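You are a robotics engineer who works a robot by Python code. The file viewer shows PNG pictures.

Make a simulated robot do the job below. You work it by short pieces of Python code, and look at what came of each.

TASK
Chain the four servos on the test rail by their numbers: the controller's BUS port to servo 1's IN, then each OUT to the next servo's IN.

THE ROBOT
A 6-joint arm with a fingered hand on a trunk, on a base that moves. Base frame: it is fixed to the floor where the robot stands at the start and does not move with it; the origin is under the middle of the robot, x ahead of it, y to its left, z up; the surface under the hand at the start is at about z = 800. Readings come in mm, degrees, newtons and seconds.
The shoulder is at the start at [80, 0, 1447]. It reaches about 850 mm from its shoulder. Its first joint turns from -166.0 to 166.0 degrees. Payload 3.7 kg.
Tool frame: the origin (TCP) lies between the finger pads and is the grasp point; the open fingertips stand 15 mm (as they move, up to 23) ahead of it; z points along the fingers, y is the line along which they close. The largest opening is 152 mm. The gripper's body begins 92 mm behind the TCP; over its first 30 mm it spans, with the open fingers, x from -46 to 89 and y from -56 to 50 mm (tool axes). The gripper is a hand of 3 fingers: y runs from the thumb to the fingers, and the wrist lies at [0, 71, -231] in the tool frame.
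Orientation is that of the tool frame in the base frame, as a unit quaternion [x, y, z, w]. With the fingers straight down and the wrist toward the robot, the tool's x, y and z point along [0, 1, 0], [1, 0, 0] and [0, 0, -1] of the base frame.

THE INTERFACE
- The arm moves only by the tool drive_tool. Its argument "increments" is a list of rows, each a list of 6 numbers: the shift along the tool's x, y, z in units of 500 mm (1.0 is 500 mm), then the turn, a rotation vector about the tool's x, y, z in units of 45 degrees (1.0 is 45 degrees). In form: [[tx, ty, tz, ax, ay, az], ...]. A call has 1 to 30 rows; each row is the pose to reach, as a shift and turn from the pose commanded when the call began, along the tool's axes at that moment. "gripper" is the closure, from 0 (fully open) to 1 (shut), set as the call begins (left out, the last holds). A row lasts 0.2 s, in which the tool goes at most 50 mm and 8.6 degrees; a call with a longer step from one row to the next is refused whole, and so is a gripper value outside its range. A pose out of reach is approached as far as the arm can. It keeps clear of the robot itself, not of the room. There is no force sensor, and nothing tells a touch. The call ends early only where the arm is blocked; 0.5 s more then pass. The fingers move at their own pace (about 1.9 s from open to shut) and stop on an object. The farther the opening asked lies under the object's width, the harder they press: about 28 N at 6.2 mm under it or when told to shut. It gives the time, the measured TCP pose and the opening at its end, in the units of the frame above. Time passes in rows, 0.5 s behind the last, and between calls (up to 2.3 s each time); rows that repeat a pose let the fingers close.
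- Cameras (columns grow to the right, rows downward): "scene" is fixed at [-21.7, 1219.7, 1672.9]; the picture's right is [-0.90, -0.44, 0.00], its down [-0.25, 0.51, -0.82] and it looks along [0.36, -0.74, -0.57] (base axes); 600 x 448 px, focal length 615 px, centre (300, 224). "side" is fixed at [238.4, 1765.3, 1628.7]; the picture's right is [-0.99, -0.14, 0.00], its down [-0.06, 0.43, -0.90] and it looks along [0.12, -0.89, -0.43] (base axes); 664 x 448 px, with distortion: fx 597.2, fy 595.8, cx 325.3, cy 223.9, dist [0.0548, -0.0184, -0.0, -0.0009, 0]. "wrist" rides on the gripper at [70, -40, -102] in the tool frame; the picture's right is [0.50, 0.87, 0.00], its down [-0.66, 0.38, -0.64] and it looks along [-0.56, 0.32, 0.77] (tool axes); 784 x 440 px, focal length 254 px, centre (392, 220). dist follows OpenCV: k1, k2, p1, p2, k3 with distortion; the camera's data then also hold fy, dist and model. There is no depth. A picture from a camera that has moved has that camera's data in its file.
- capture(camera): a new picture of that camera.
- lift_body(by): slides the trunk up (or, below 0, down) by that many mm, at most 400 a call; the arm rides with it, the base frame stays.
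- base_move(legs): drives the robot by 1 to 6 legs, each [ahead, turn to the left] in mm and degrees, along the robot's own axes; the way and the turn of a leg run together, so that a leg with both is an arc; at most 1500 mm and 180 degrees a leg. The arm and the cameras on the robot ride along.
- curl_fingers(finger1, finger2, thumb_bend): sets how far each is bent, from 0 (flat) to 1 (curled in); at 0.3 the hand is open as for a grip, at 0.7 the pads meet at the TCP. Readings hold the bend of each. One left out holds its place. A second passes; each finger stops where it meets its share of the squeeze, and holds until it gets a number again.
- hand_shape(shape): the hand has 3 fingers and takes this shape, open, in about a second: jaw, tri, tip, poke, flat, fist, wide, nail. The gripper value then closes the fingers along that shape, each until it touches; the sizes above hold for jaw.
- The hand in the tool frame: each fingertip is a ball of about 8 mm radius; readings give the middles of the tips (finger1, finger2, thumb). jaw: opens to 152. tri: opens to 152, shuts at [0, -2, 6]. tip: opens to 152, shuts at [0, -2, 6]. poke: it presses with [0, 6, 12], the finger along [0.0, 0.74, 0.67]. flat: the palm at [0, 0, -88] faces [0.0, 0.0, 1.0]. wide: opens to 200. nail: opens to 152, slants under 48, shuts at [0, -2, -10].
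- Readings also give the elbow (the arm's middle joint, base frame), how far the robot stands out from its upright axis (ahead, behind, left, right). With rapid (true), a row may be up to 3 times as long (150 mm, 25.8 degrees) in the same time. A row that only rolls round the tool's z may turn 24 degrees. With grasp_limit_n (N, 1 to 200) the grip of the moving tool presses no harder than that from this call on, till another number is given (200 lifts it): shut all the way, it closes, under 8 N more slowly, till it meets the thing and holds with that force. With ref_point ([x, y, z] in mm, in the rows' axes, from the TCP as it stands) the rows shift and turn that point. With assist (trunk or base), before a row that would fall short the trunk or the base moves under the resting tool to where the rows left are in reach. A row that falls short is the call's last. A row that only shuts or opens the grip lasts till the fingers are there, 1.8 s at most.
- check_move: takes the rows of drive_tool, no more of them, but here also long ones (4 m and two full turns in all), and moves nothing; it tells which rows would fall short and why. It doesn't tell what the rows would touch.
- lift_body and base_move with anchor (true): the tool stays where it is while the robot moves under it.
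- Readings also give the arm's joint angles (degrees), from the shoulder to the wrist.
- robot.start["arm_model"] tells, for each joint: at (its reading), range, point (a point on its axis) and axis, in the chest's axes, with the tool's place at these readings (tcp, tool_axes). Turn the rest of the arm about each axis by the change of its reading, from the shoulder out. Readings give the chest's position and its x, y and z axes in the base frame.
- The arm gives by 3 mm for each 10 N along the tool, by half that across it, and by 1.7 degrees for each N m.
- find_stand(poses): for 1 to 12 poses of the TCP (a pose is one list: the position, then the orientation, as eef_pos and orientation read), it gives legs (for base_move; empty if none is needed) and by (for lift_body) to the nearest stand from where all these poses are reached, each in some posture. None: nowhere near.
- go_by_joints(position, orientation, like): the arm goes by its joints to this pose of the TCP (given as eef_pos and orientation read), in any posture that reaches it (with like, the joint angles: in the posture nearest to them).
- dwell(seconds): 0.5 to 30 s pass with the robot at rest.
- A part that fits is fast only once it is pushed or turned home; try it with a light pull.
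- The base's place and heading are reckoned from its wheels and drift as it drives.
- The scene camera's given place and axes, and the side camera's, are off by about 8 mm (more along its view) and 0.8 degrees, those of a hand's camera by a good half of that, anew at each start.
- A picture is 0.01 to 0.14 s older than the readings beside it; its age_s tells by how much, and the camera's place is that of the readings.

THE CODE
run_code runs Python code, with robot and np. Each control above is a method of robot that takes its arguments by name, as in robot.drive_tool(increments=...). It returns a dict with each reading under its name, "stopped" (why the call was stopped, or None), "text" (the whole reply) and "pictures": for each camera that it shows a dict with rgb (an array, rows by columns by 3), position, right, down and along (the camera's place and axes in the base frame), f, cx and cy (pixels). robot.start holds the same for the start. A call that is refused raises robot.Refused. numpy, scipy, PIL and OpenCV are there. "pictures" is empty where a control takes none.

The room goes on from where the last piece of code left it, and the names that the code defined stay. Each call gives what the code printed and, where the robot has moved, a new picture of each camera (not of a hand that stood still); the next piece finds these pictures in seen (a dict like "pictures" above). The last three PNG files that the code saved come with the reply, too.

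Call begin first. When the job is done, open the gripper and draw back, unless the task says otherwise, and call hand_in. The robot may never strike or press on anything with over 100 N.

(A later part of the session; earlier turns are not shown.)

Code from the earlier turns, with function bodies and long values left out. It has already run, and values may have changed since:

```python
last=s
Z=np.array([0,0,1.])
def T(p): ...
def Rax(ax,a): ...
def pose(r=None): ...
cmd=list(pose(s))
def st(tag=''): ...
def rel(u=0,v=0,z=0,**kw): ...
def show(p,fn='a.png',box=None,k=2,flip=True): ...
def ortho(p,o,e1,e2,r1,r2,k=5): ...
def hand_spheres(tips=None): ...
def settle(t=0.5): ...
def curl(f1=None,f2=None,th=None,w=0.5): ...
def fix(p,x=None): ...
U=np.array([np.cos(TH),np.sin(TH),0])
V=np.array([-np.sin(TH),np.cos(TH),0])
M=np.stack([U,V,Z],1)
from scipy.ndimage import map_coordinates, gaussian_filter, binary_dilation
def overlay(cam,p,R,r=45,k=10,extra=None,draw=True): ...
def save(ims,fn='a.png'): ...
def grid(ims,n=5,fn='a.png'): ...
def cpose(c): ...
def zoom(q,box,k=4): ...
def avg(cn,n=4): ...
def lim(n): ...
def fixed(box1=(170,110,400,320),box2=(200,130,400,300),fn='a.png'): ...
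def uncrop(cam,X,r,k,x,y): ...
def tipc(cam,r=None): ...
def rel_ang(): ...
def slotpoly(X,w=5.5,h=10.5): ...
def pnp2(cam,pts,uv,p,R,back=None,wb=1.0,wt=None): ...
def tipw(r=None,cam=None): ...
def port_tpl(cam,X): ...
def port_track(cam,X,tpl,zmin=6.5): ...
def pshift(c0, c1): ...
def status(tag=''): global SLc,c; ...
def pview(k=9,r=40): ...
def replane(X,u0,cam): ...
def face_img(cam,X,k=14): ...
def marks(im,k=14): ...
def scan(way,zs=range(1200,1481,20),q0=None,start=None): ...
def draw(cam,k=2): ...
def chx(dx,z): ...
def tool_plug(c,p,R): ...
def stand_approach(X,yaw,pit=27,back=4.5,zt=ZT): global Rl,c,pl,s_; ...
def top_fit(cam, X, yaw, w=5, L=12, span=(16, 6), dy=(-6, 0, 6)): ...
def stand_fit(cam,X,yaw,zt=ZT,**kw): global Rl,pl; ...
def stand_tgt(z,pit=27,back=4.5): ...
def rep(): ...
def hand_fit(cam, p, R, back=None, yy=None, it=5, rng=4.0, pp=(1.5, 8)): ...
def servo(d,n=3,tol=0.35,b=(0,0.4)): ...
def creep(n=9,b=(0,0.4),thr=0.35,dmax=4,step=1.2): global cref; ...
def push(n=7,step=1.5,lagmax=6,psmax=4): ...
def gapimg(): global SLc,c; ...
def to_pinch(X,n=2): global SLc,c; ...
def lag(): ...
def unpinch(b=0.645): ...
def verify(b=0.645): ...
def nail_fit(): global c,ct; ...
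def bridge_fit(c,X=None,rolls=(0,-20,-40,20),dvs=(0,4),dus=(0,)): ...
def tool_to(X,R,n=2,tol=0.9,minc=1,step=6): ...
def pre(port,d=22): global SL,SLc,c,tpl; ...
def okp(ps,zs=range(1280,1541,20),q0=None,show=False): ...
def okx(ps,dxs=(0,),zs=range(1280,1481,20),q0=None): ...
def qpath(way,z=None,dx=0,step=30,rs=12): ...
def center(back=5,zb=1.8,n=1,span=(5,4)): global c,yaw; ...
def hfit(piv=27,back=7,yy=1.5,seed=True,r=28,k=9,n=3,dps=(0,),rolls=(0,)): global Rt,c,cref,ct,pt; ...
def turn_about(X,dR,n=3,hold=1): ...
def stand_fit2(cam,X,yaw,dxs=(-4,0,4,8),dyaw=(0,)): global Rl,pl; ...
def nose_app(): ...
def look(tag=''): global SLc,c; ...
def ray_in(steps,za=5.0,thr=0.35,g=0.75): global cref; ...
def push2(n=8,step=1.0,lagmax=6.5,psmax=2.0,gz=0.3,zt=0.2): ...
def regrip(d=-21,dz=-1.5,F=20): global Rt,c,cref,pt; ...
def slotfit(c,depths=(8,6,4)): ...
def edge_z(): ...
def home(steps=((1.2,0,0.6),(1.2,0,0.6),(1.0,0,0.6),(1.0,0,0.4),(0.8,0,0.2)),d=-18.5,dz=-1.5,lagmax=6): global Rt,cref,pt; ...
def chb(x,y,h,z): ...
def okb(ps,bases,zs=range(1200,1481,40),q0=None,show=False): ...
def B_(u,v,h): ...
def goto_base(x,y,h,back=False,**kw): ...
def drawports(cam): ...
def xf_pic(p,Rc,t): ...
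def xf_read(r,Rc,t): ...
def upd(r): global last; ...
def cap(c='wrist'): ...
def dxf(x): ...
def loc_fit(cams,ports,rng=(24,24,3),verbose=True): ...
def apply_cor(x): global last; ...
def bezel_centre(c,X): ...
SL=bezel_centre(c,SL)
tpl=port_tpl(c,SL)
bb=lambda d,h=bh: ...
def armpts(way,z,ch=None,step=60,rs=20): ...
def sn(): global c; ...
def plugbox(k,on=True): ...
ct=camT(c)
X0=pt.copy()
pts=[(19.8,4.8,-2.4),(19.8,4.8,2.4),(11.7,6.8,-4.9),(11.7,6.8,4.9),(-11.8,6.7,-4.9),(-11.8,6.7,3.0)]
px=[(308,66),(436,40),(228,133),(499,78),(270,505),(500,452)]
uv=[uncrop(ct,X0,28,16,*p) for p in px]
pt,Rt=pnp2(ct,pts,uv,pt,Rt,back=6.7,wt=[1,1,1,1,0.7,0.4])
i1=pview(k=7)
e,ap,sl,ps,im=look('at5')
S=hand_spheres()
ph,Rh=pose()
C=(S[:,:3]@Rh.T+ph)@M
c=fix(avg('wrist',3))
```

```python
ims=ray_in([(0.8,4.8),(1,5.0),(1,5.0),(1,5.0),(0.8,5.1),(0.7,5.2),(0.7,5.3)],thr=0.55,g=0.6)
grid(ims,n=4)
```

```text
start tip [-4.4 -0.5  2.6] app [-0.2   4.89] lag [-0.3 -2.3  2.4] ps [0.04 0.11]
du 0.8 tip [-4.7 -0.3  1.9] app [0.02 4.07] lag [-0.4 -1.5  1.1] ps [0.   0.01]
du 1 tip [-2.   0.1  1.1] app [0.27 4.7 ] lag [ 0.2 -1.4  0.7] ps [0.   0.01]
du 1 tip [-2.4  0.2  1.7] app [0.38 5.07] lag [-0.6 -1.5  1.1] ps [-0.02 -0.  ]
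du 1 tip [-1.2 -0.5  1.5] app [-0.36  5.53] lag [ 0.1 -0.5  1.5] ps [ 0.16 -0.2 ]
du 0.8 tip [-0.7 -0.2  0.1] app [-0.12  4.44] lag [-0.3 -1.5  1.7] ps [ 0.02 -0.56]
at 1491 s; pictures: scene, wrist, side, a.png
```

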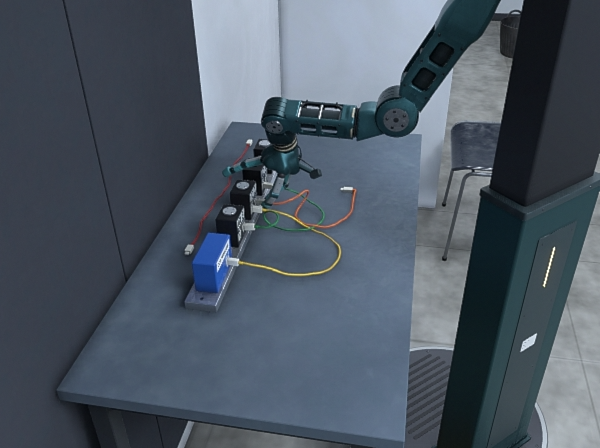

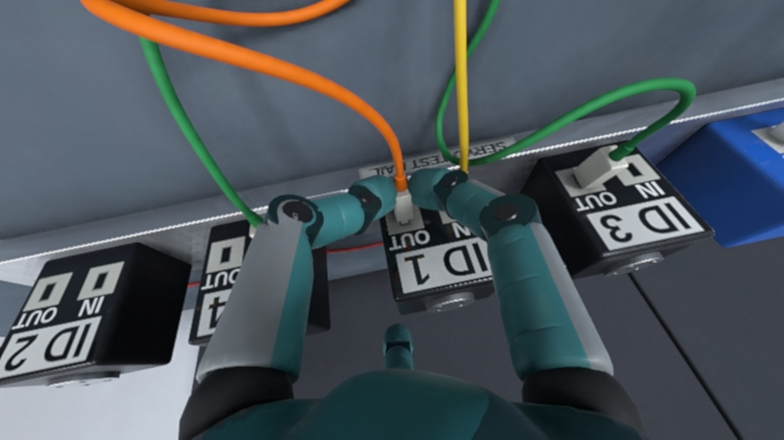

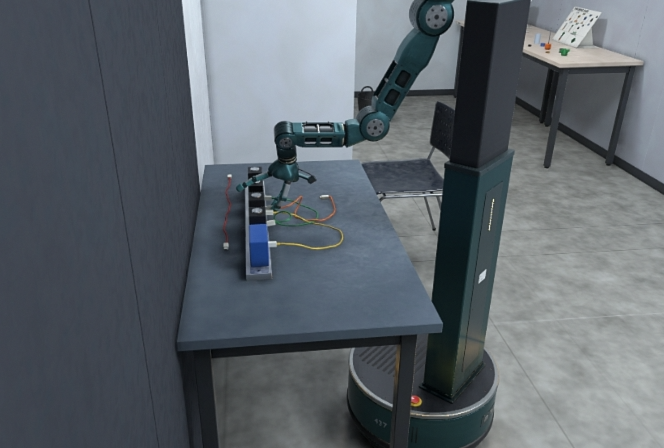

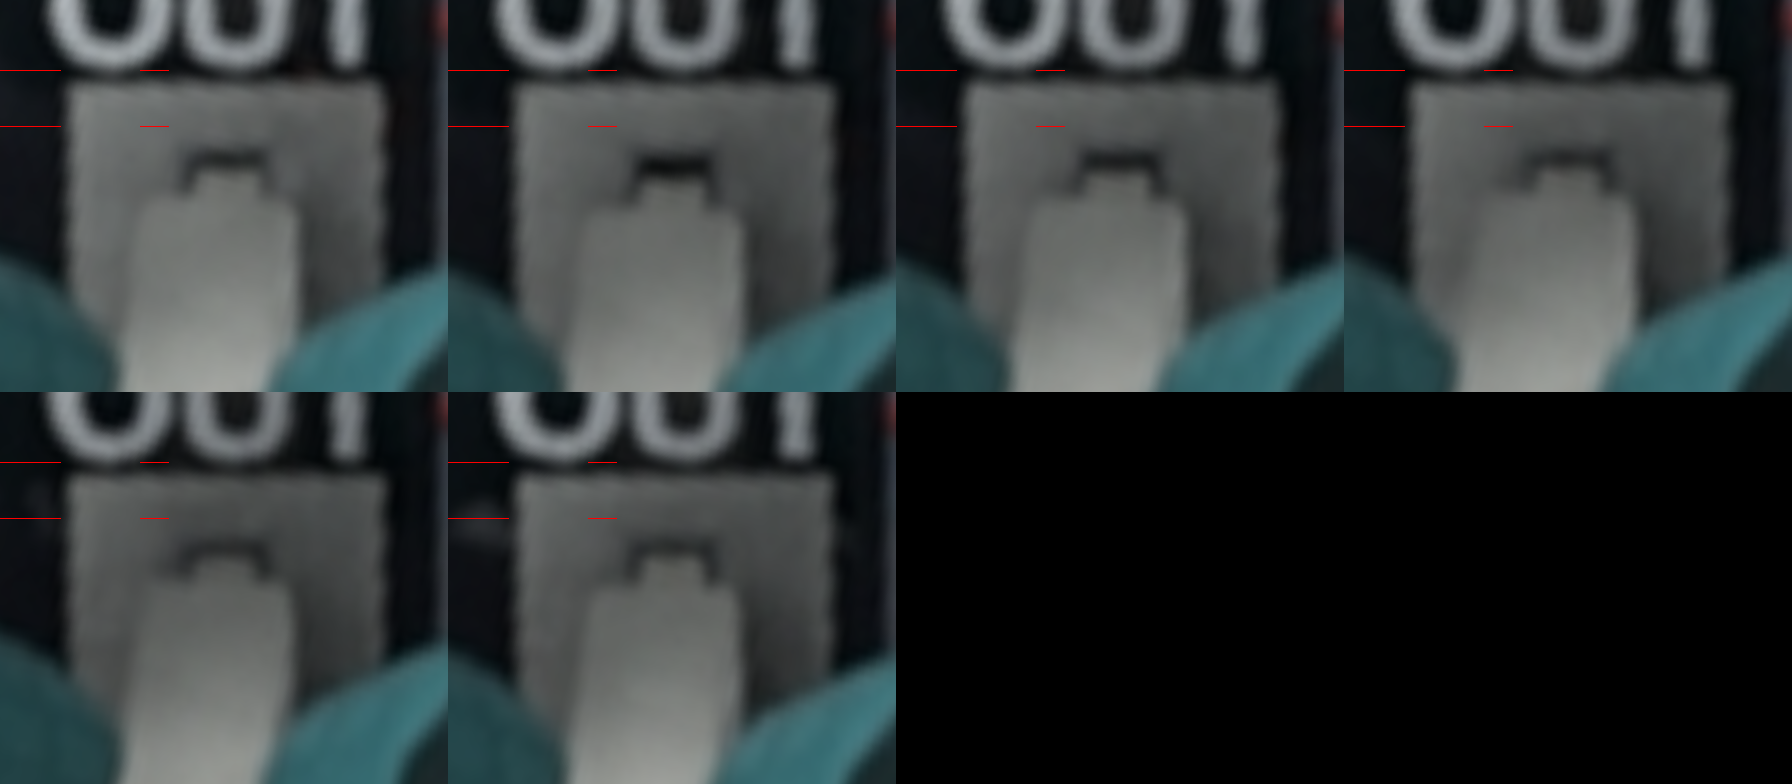

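```python
ims=push2(5,step=0.9,lagmax=3.5,psmax=1.6,zt=0.3)
grid(ims,n=4)
```

```text
push 0 tip [-0.3  0.2  0.5] app [0.3  4.97] lag [-0.9 -0.3  1.3] ps [ 0.05 -0.73]
push 1 tip [ 0.3  0.5 -0.5] app [0.5  4.34] lag [-1.3 -0.5  0.8] ps [ 0.07 -1.  ]
push 2 tip [ 0.6  0.1 -1.1] app [0.07 3.87] lag [-2.6 -1.  -0.1] ps [ 0.06 -1.57]
push 3 tip [ 0.6  0.4 -0.9] app [0.42 4.14] lag [-3.5 -0.6 -0.2] ps [ 0.06 -1.58]
push 4 tip [0.6 0.3 0.6] app [0.3  5.64] lag [-3.5 -0.7  1. ] ps [ 0.16 -1.3 ]
6.3
at 1494 s; pictures: scene, wrist, side, a.png
```

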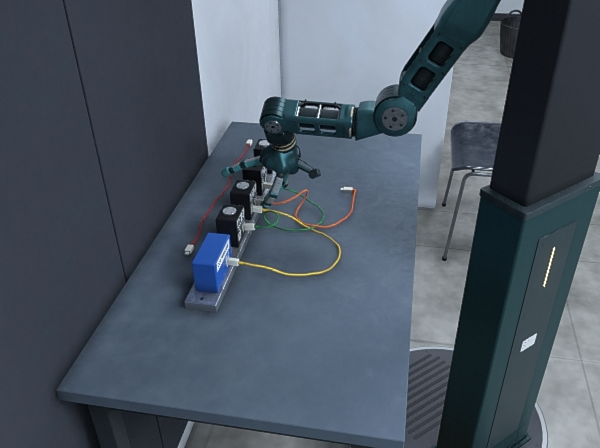

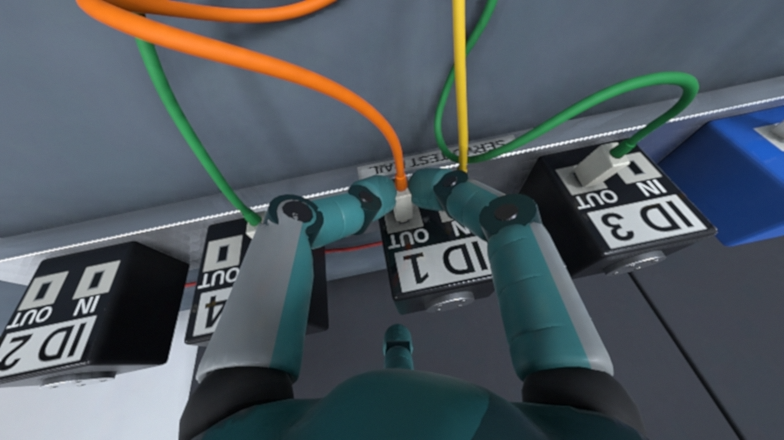

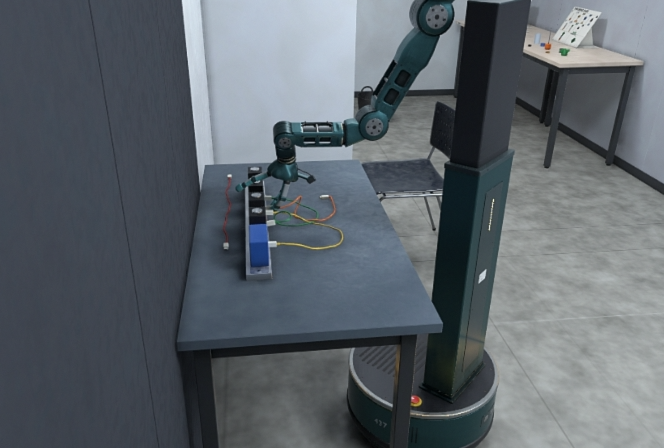

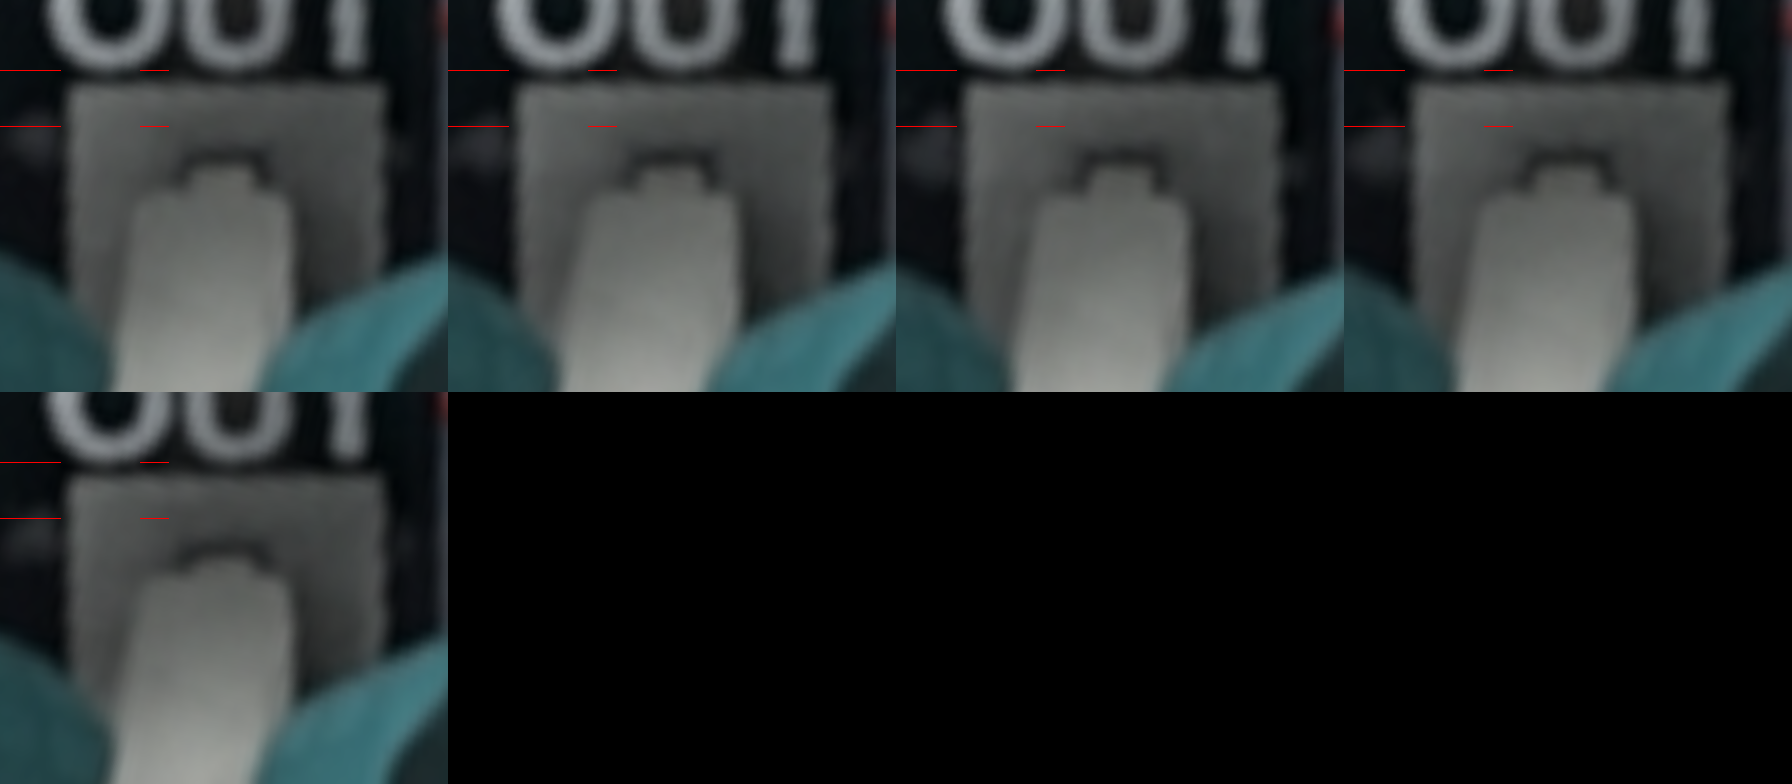

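```python
ims=[]
for s in [(0.3,-0.3,0.4),(0.6,-0.3,0.2),(0.8,-0.1,0.1),(0.8,0,0)]:
    rel(*s,hold=2); e,ap,sl,ps,im=look(str(s)); ims.append(im); print('  edge',edge_z(),sl.round(2))
    if (lag()[0]+T(cpose(c)[0]-cmd[0])[0])/2<-5.5 or np.linalg.norm(ps)>2.5: break
grid(ims,n=4)
```

```text
(0.3, -0.3, 0.4) tip [ 1.3 -0.   1.4] app [-0.06  6.75] lag [-3.4 -0.8  2.7] ps [ 0.24 -1.13]
  edge 4.0 [ 0.06 -0.54]
(0.6, -0.3, 0.2) tip [ 2.2 -0.2  1.4] app [-0.26  7.27] lag [-2.8 -0.5  1.3] ps [ 0.3  -1.17]
  edge 4.07 [ 0.06 -0.54]
(0.8, -0.1, 0.1) tip [ 2.2 -0.2  1.5] app [-0.27  7.32] lag [-3.5 -0.4  1.2] ps [ 0.32 -1.19]
  edge 4.07 [ 0.06 -0.54]
(0.8, 0, 0) tip [ 2.5 -0.3  1.5] app [-0.4   7.56] lag [-4.  -0.5  1.3] ps [ 0.37 -1.32]
  edge 4.14 [ 0.06 -0.54]
at 1497 s; pictures: scene, wrist, side, a.png
```

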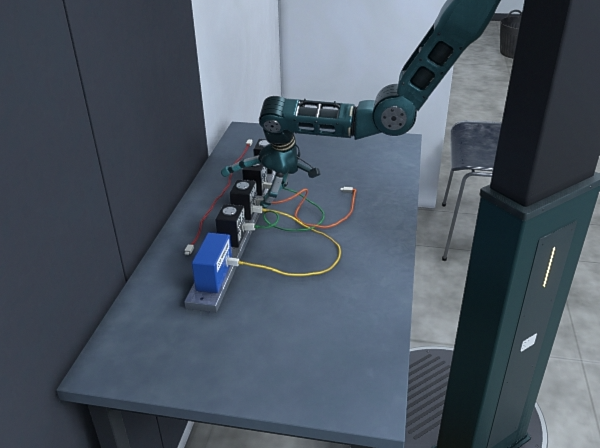

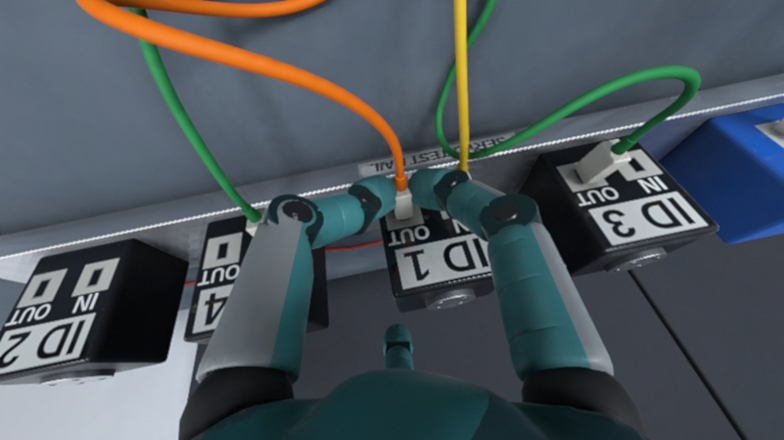

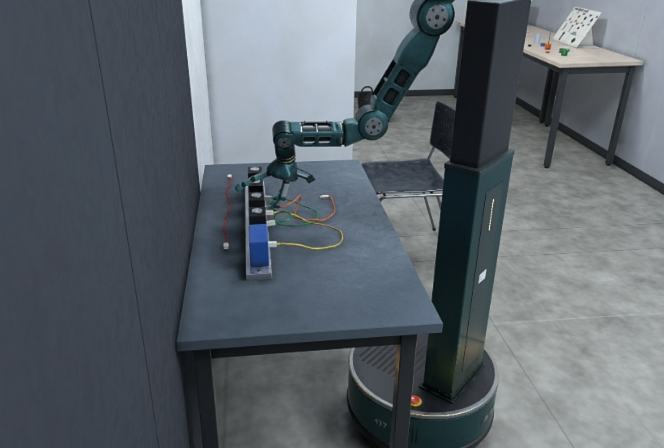

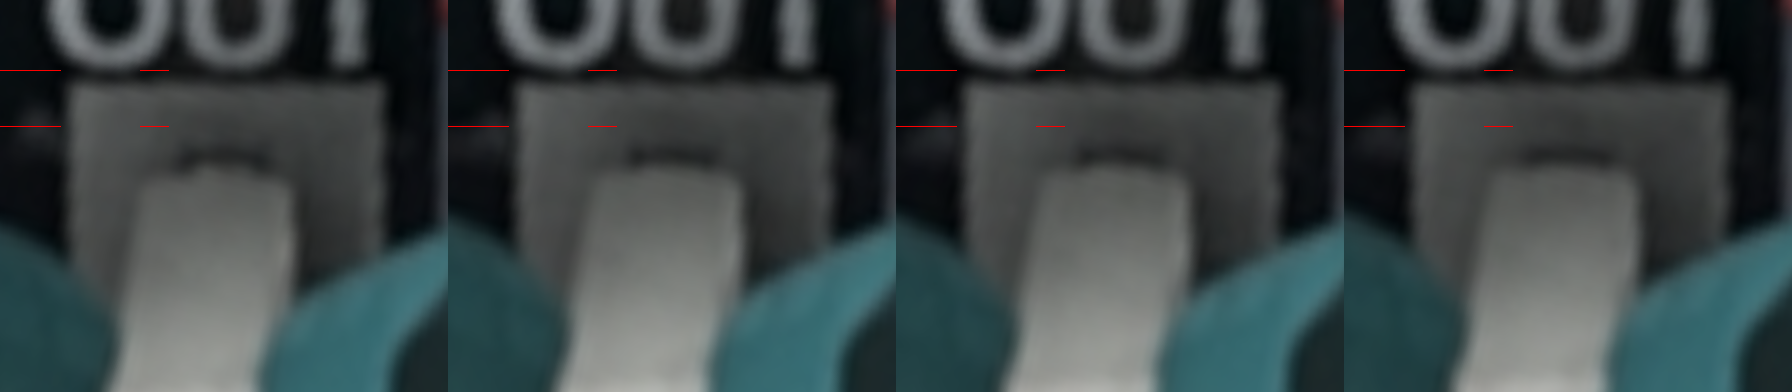

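```python
ims=[]
lim(20); curl(0.78,None,0.686); e,ap,sl,ps,im=look('firm'); ims.append(im); print('  edge',edge_z(),last['opening']); cref=c
for s in [(1,-0.1,0),(1,0,0),(1,0,0),(1,0,0),(1,0,0),(1,0,0),(0.8,0,0)]:
    rel(*s,hold=2); e,ap,sl,ps,im=look(str(s)); ims.append(im); ez=edge_z(); print('  edge',ez,last['opening'])
    if (lag()[0]+T(cpose(c)[0]-cmd[0])[0])/2<-7 or np.linalg.norm(ps)>2.5 or ez>6.7: break
grid(ims,n=4)
```

```text
bend [0.68, 0.04, 0.67] tips [[10.3, 5.7, 7.6], [-97.8, 56.9, -12.3], [0.7, -12.8, 5.3]]
firm tip [ 5.3 -0.6  2.2] app [-0.8   9.76] lag [-0.9 -0.4  2.5] ps [-2.97 -2.33]
  edge 4.43 6.5
(1, -0.1, 0) tip [ 5.4 -0.4  2.3] app [-0.64  9.82] lag [-1.7 -0.1  2.5] ps [ 0.02 -0.09]
  edge 4.43 6.5
(1, 0, 0) tip [ 6.2 -0.4  1.7] app [-0.71  9.76] lag [-2.2 -0.4  1.8] ps [ 0.3  -0.67]
  edge 4.43 6.5
(1, 0, 0) tip [6.6 0.  1.4] app [-0.29  9.68] lag [-3.4  0.7  2. ] ps [ 0.37 -1.02]
  edge 4.43 6.5
(1, 0, 0) tip [ 7.  -0.1  1.3] app [-0.44  9.74] lag [-4.   0.5  1.9] ps [ 0.72 -1.57]
  edge 4.36 6.4
(1, 0, 0) tip [ 7.7 -0.   1.1] app [-0.42  9.99] lag [-3.9 -0.3  0.7] ps [ 1.25 -2.22]
  edge 4.36 6.4
at 1503 s; pictures: scene, wrist, side, a.png
```

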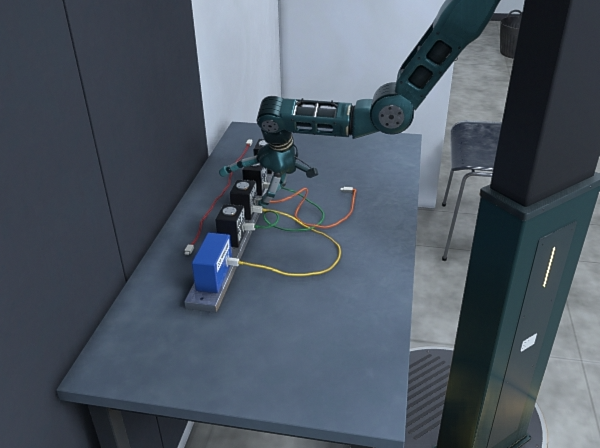

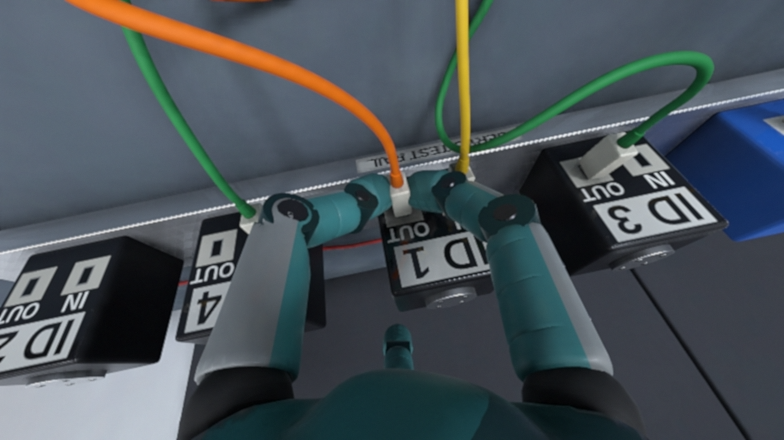

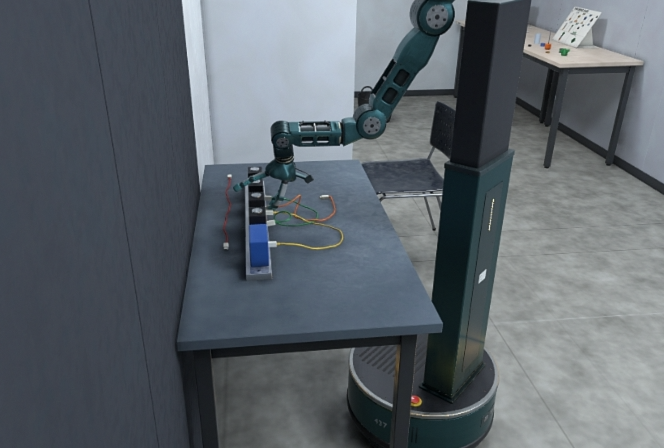

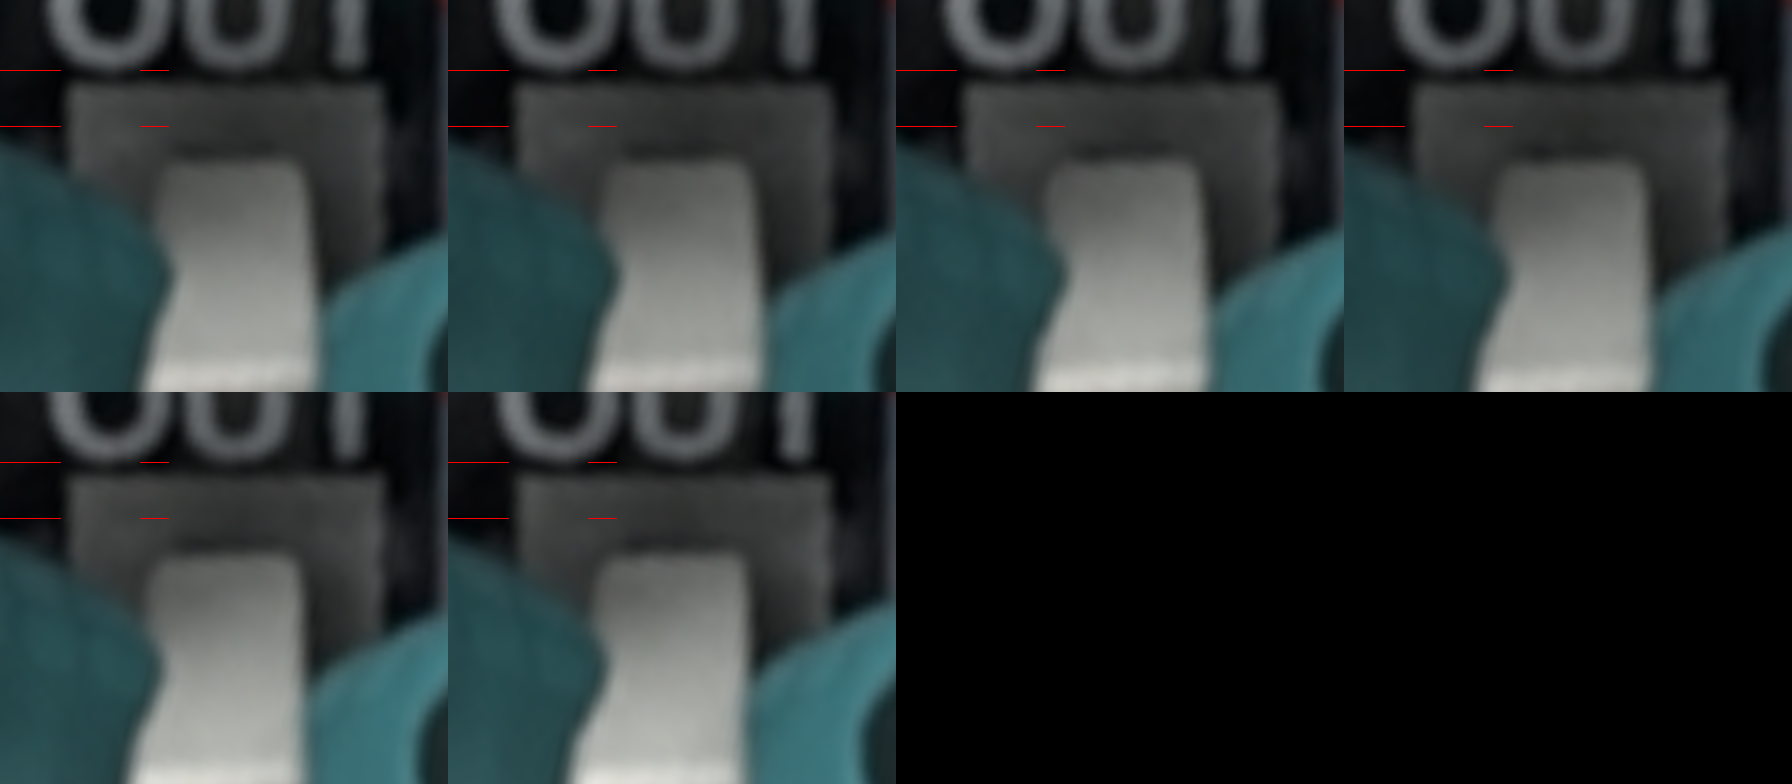

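```python
c=fix(avg('wrist',4)); SLc,q=port_track(c,SL,tpl,zmin=9.5)
a,B=slotfit(c,depths=(3,4,5))
ph,Rh=cpose(c); tips=np.array(last['fingertips'])[[0,2]]@Rh.T+ph; print('tips in plug',((tips-a)@B).round(1), 'cam',T(c['position']-SLc).round(1))
R0=M@Rax([1,0,0],90)
save([overlay(c,a,B,r=30,k=10,extra=tipc(c)),overlay(c,SLc+U*3.3-20*U,R0,r=30,k=10),overlay(c,SLc+U*3.3-20*U,R0,r=30,k=10,draw=False)])
```

```text
tip-slot [ 3.3 -0.4  2.1] [ 1.1  7.6 88.3] 25 0.2
tips in plug [[-0.2  3.8 -8. ]
 [-3.9  3.  12.9]] cam [-130.8   -7.9   81.2]
at 1503 s; pictures: a.png
```

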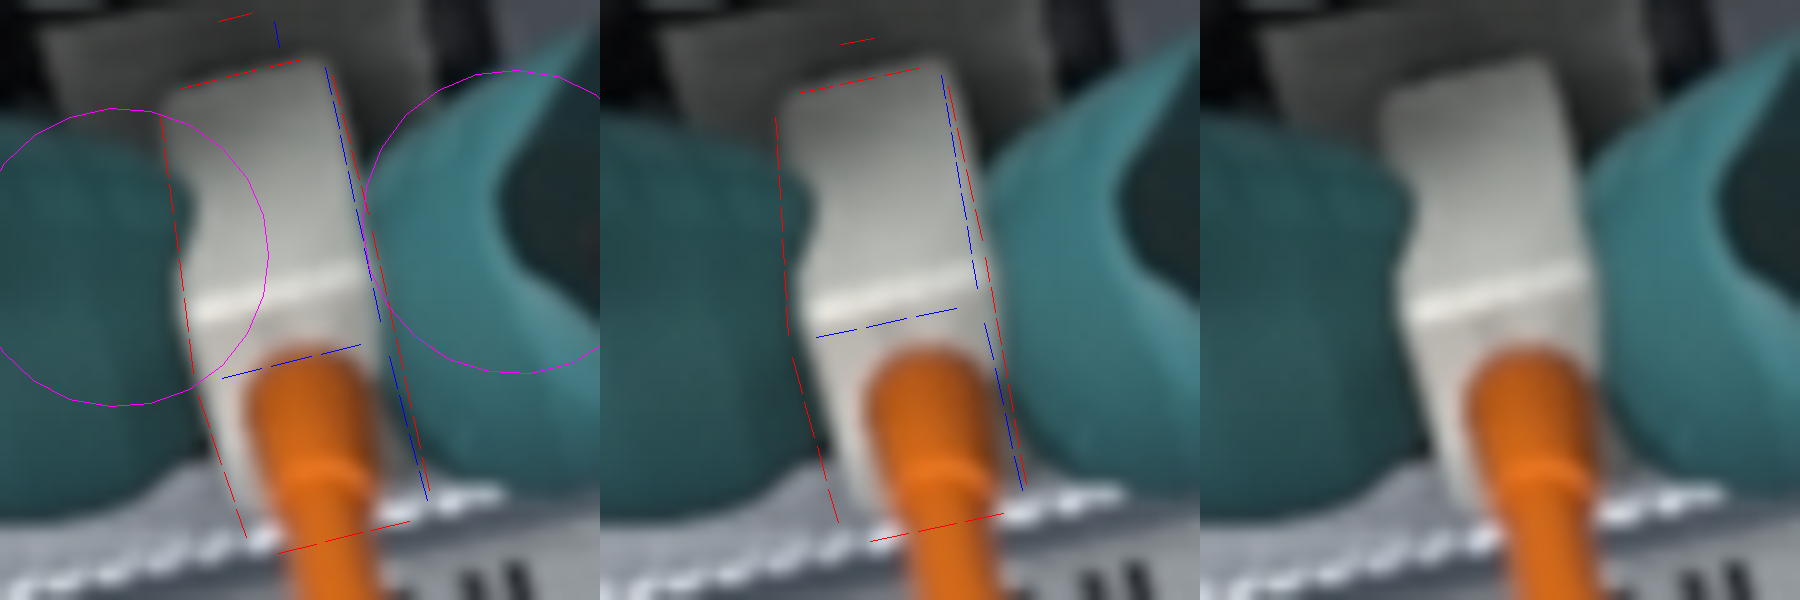

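```python
def rear_z():
    g=ortho(c,SLc,-V,-Z,(-16,16),(-16,24),k=14).astype(float).min(2); pr=gaussian_filter(g[:,int(12.5*14):int(18.5*14)].mean(1),3); z=16-np.arange(len(pr))/14
    m=(z<-3)&(z>-15); return round(z[m][np.argmax(pr[m])],2)
ims=[]; cref=c; print(edge_z(),rear_z())
for s in [(0,0,-0.8),(0,0,-0.8),(0.3,0,-0.7),(0.6,0,-0.4),(0.8,0,0),(0.8,0,0)]:
    rel(*s,hold=2); e,ap,sl,ps,im=look(str(s)); ims.append(im); ez=edge_z(); print('  edge',ez,rear_z(),last['opening'])
    if (lag()[0]+T(cpose(c)[0]-cmd[0])[0])/2<-7 or np.linalg.norm(ps)>2.5 or ez>6.7: break
grid(ims,n=4)
```

```text
4.36 -11.71
(0, 0, -0.8) tip [ 8.3 -0.5  0.1] app [-0.97  9.32] lag [-3.8 -0.9  0.9] ps [ 0.23 -0.79]
  edge 4.21 -12.93 6.4
(0, 0, -0.8) tip [ 8.4 -0.6  0.1] app [-1.01  9.36] lag [-3.7 -0.9  1.7] ps [ 0.33 -0.89]
  edge 4.21 -12.86 6.4
(0.3, 0, -0.7) tip [ 8.1 -0.5 -0.5] app [-0.93  8.6 ] lag [-4.  -1.1  2.3] ps [ 0.27 -1.12]
  edge 4.07 -13.93 6.4
(0.6, 0, -0.4) tip [ 8.1 -0.5 -1. ] app [-0.9   8.11] lag [-4.6 -0.7  2.4] ps [ 0.27 -1.31]
  edge 4.0 -14.57 6.3
(0.8, 0, 0) tip [ 7.9 -0.5 -0.9] app [-0.87  8.08] lag [-5.5 -0.8  1.7] ps [ 0.27 -1.34]
  edge 3.93 -14.64 6.3
(0.8, 0, 0) tip [ 9.1 -0.3 -1.6] app [-0.78  8.02] lag [-5.5 -0.2  1.8] ps [ 0.37 -2.22]
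  edge 3.86 -14.93 6.3
at 1507 s; pictures: scene, wrist, side, a.png
```

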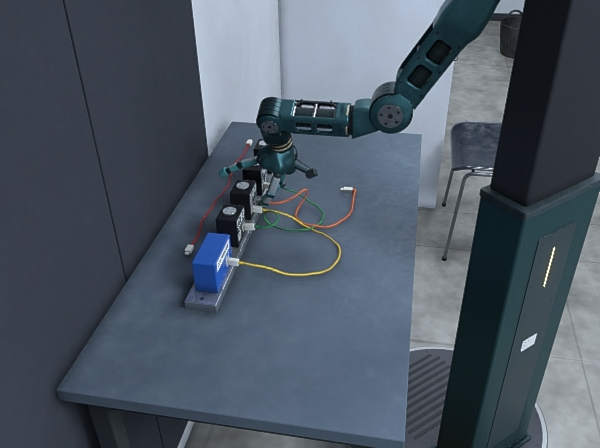

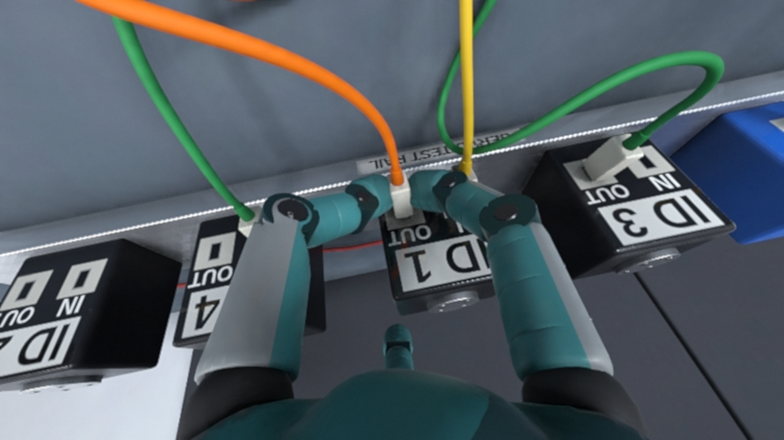

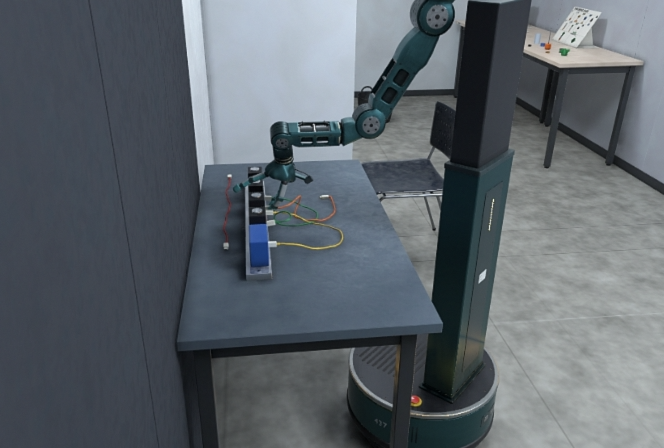

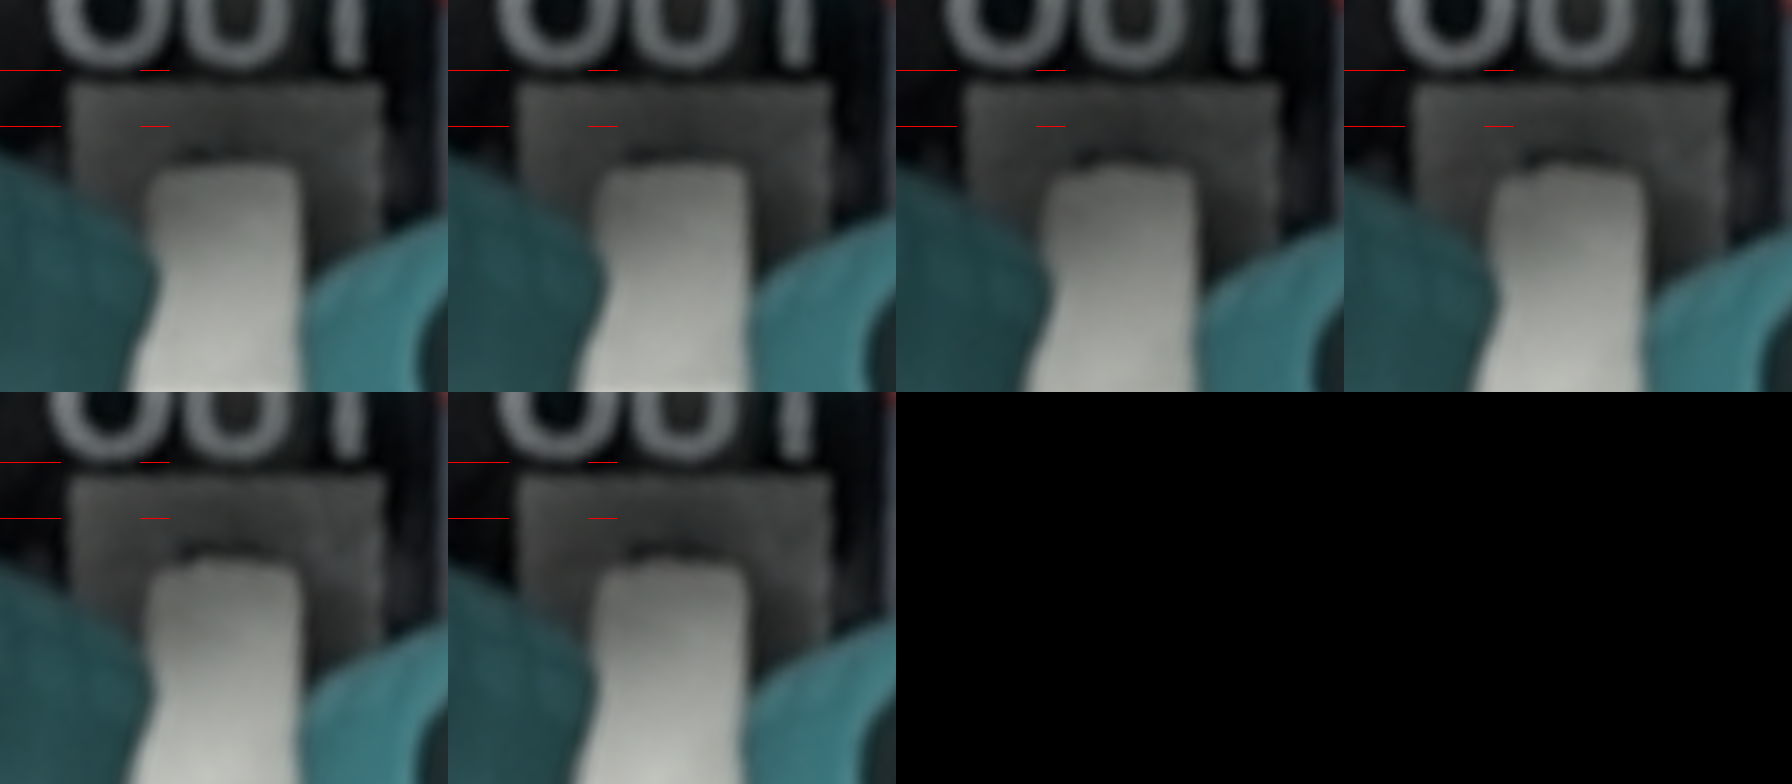

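```python
st(); print(last['fingertips'],last['bend'])
c=fix(avg('wrist',4)); show(c,'a.png',box=(320,130,520,270),k=7)
S=hand_spheres(); ph,Rh=pose(); C=(S[:,:3]@Rh.T+ph)@M
print(np.c_[C,S[:,3]].round(0)[[5,6,7,8,9,25,26,27,28,29]])
a=zoom(avg('scene',3),(235,175,305,235),10); b=zoom(avg('side',3),(245,175,315,235),10); save([a,b],'b.png')
```

```text
t 1507.1 T [653.17 -91.02 854.3 ] err [-5.77 -0.09  1.96] rerr [-0.29  0.35  0.42] open 6.3 q [-45.5  23.2   0.   66.4 -23.3 -94.5 -49.7] chest [124.36, 27.28, 1427.0]
[[11.4, 6.6, 6.8], [-97.8, 56.9, -12.3], [0.1, -11.1, 5.1]] [0.67, 0.04, 0.67]
[[ 632.  -61.  873.   10.]
 [ 637.  -64.  865.   10.]
 [ 642.  -68.  859.    9.]
 [ 646.  -73.  854.    9.]
 [ 651.  -78.  848.    8.]
 [ 632. -116.  859.   10.]
 [ 638. -110.  851.   10.]
 [ 642. -106.  850.    9.]
 [ 645. -103.  848.    9.]
 [ 649.  -99.  846.    8.]]
at 1507 s; pictures: a.png, b.png
```

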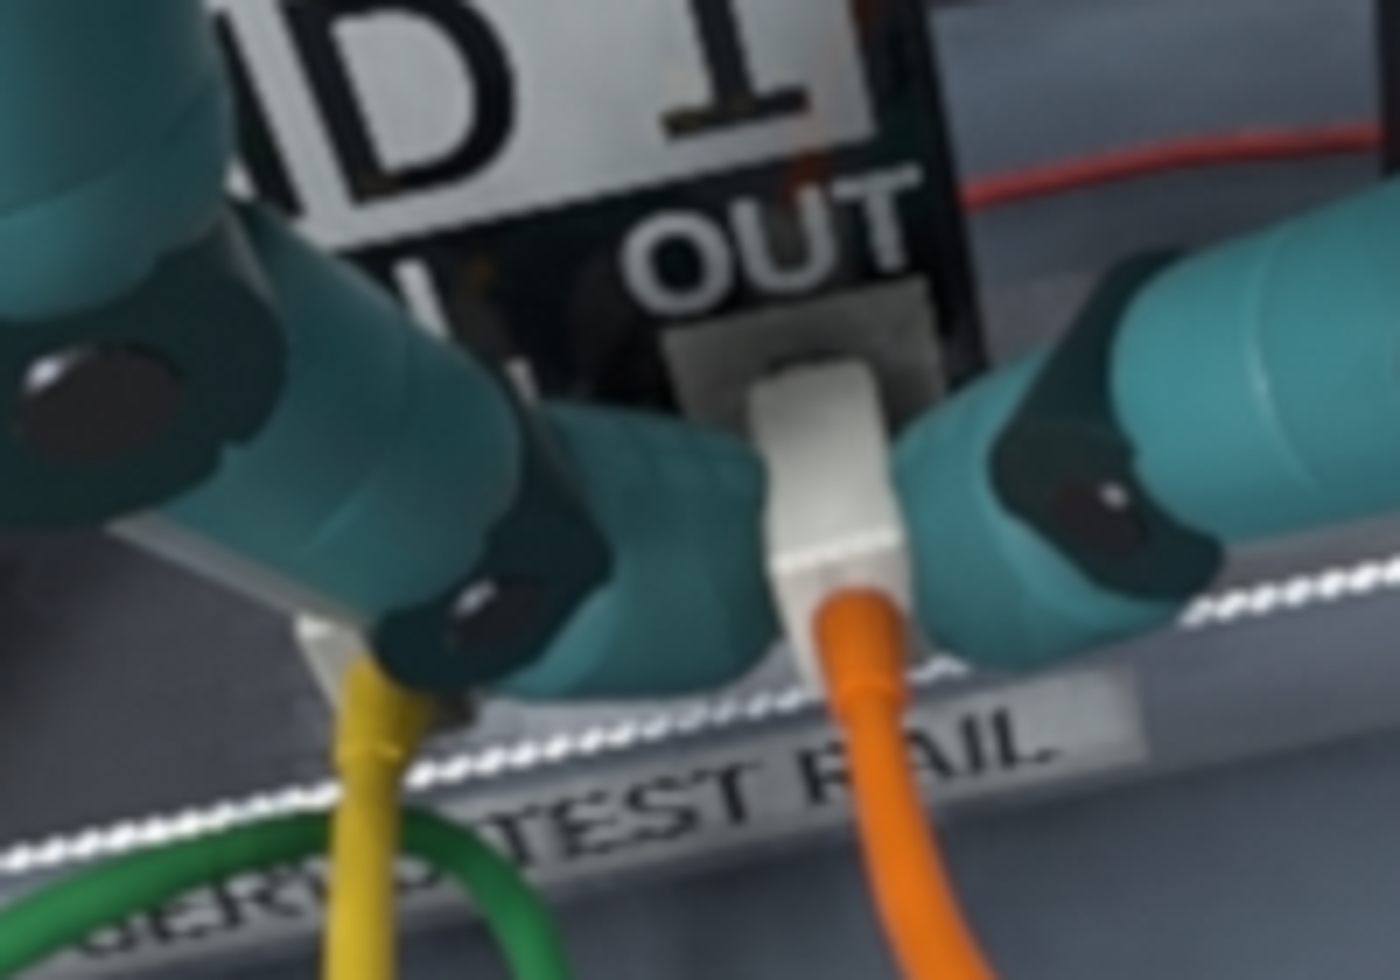

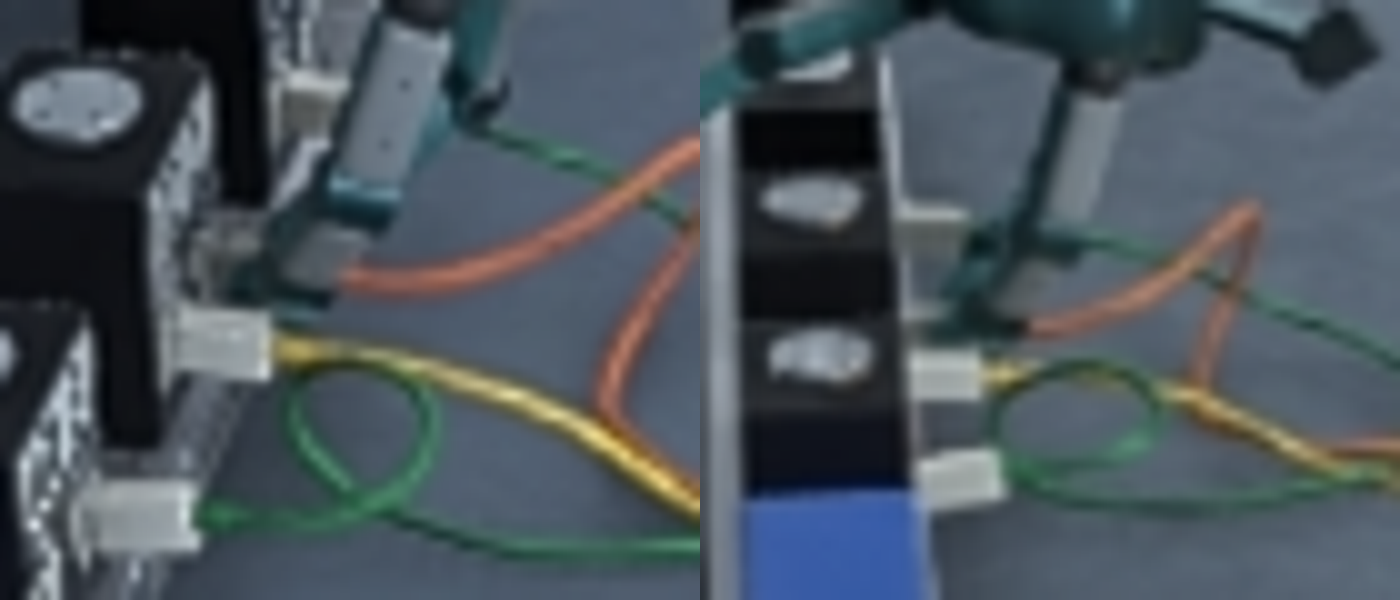

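```python
ims=[]
rel(-2,0,0.4,hold=1); rel(-1.8,0,0.4,hold=2); ims.append(gapimg()); print(lag(),edge_z(),rear_z())
lim(4); curl(0.66,None,0.66,w=0); ims.append(gapimg()); print(lag(),edge_z(),rear_z(),last['opening'])
grid(ims,n=4); show(c,'b.png',box=(340,140,480,250),k=7)
```

```text
[-1.2 -0.3  1.2] 4.36 -13.29
bend [0.66, 0.04, 0.66] tips [[13.8, 8.1, 6.2], [-97.8, 56.9, -12.3], [0.0, -16.8, 5.6]]
[ 1.6 -0.1  2.5] 4.21 -14.57 13.6
at 1510 s; pictures: scene, wrist, side, a.png, b.png
```

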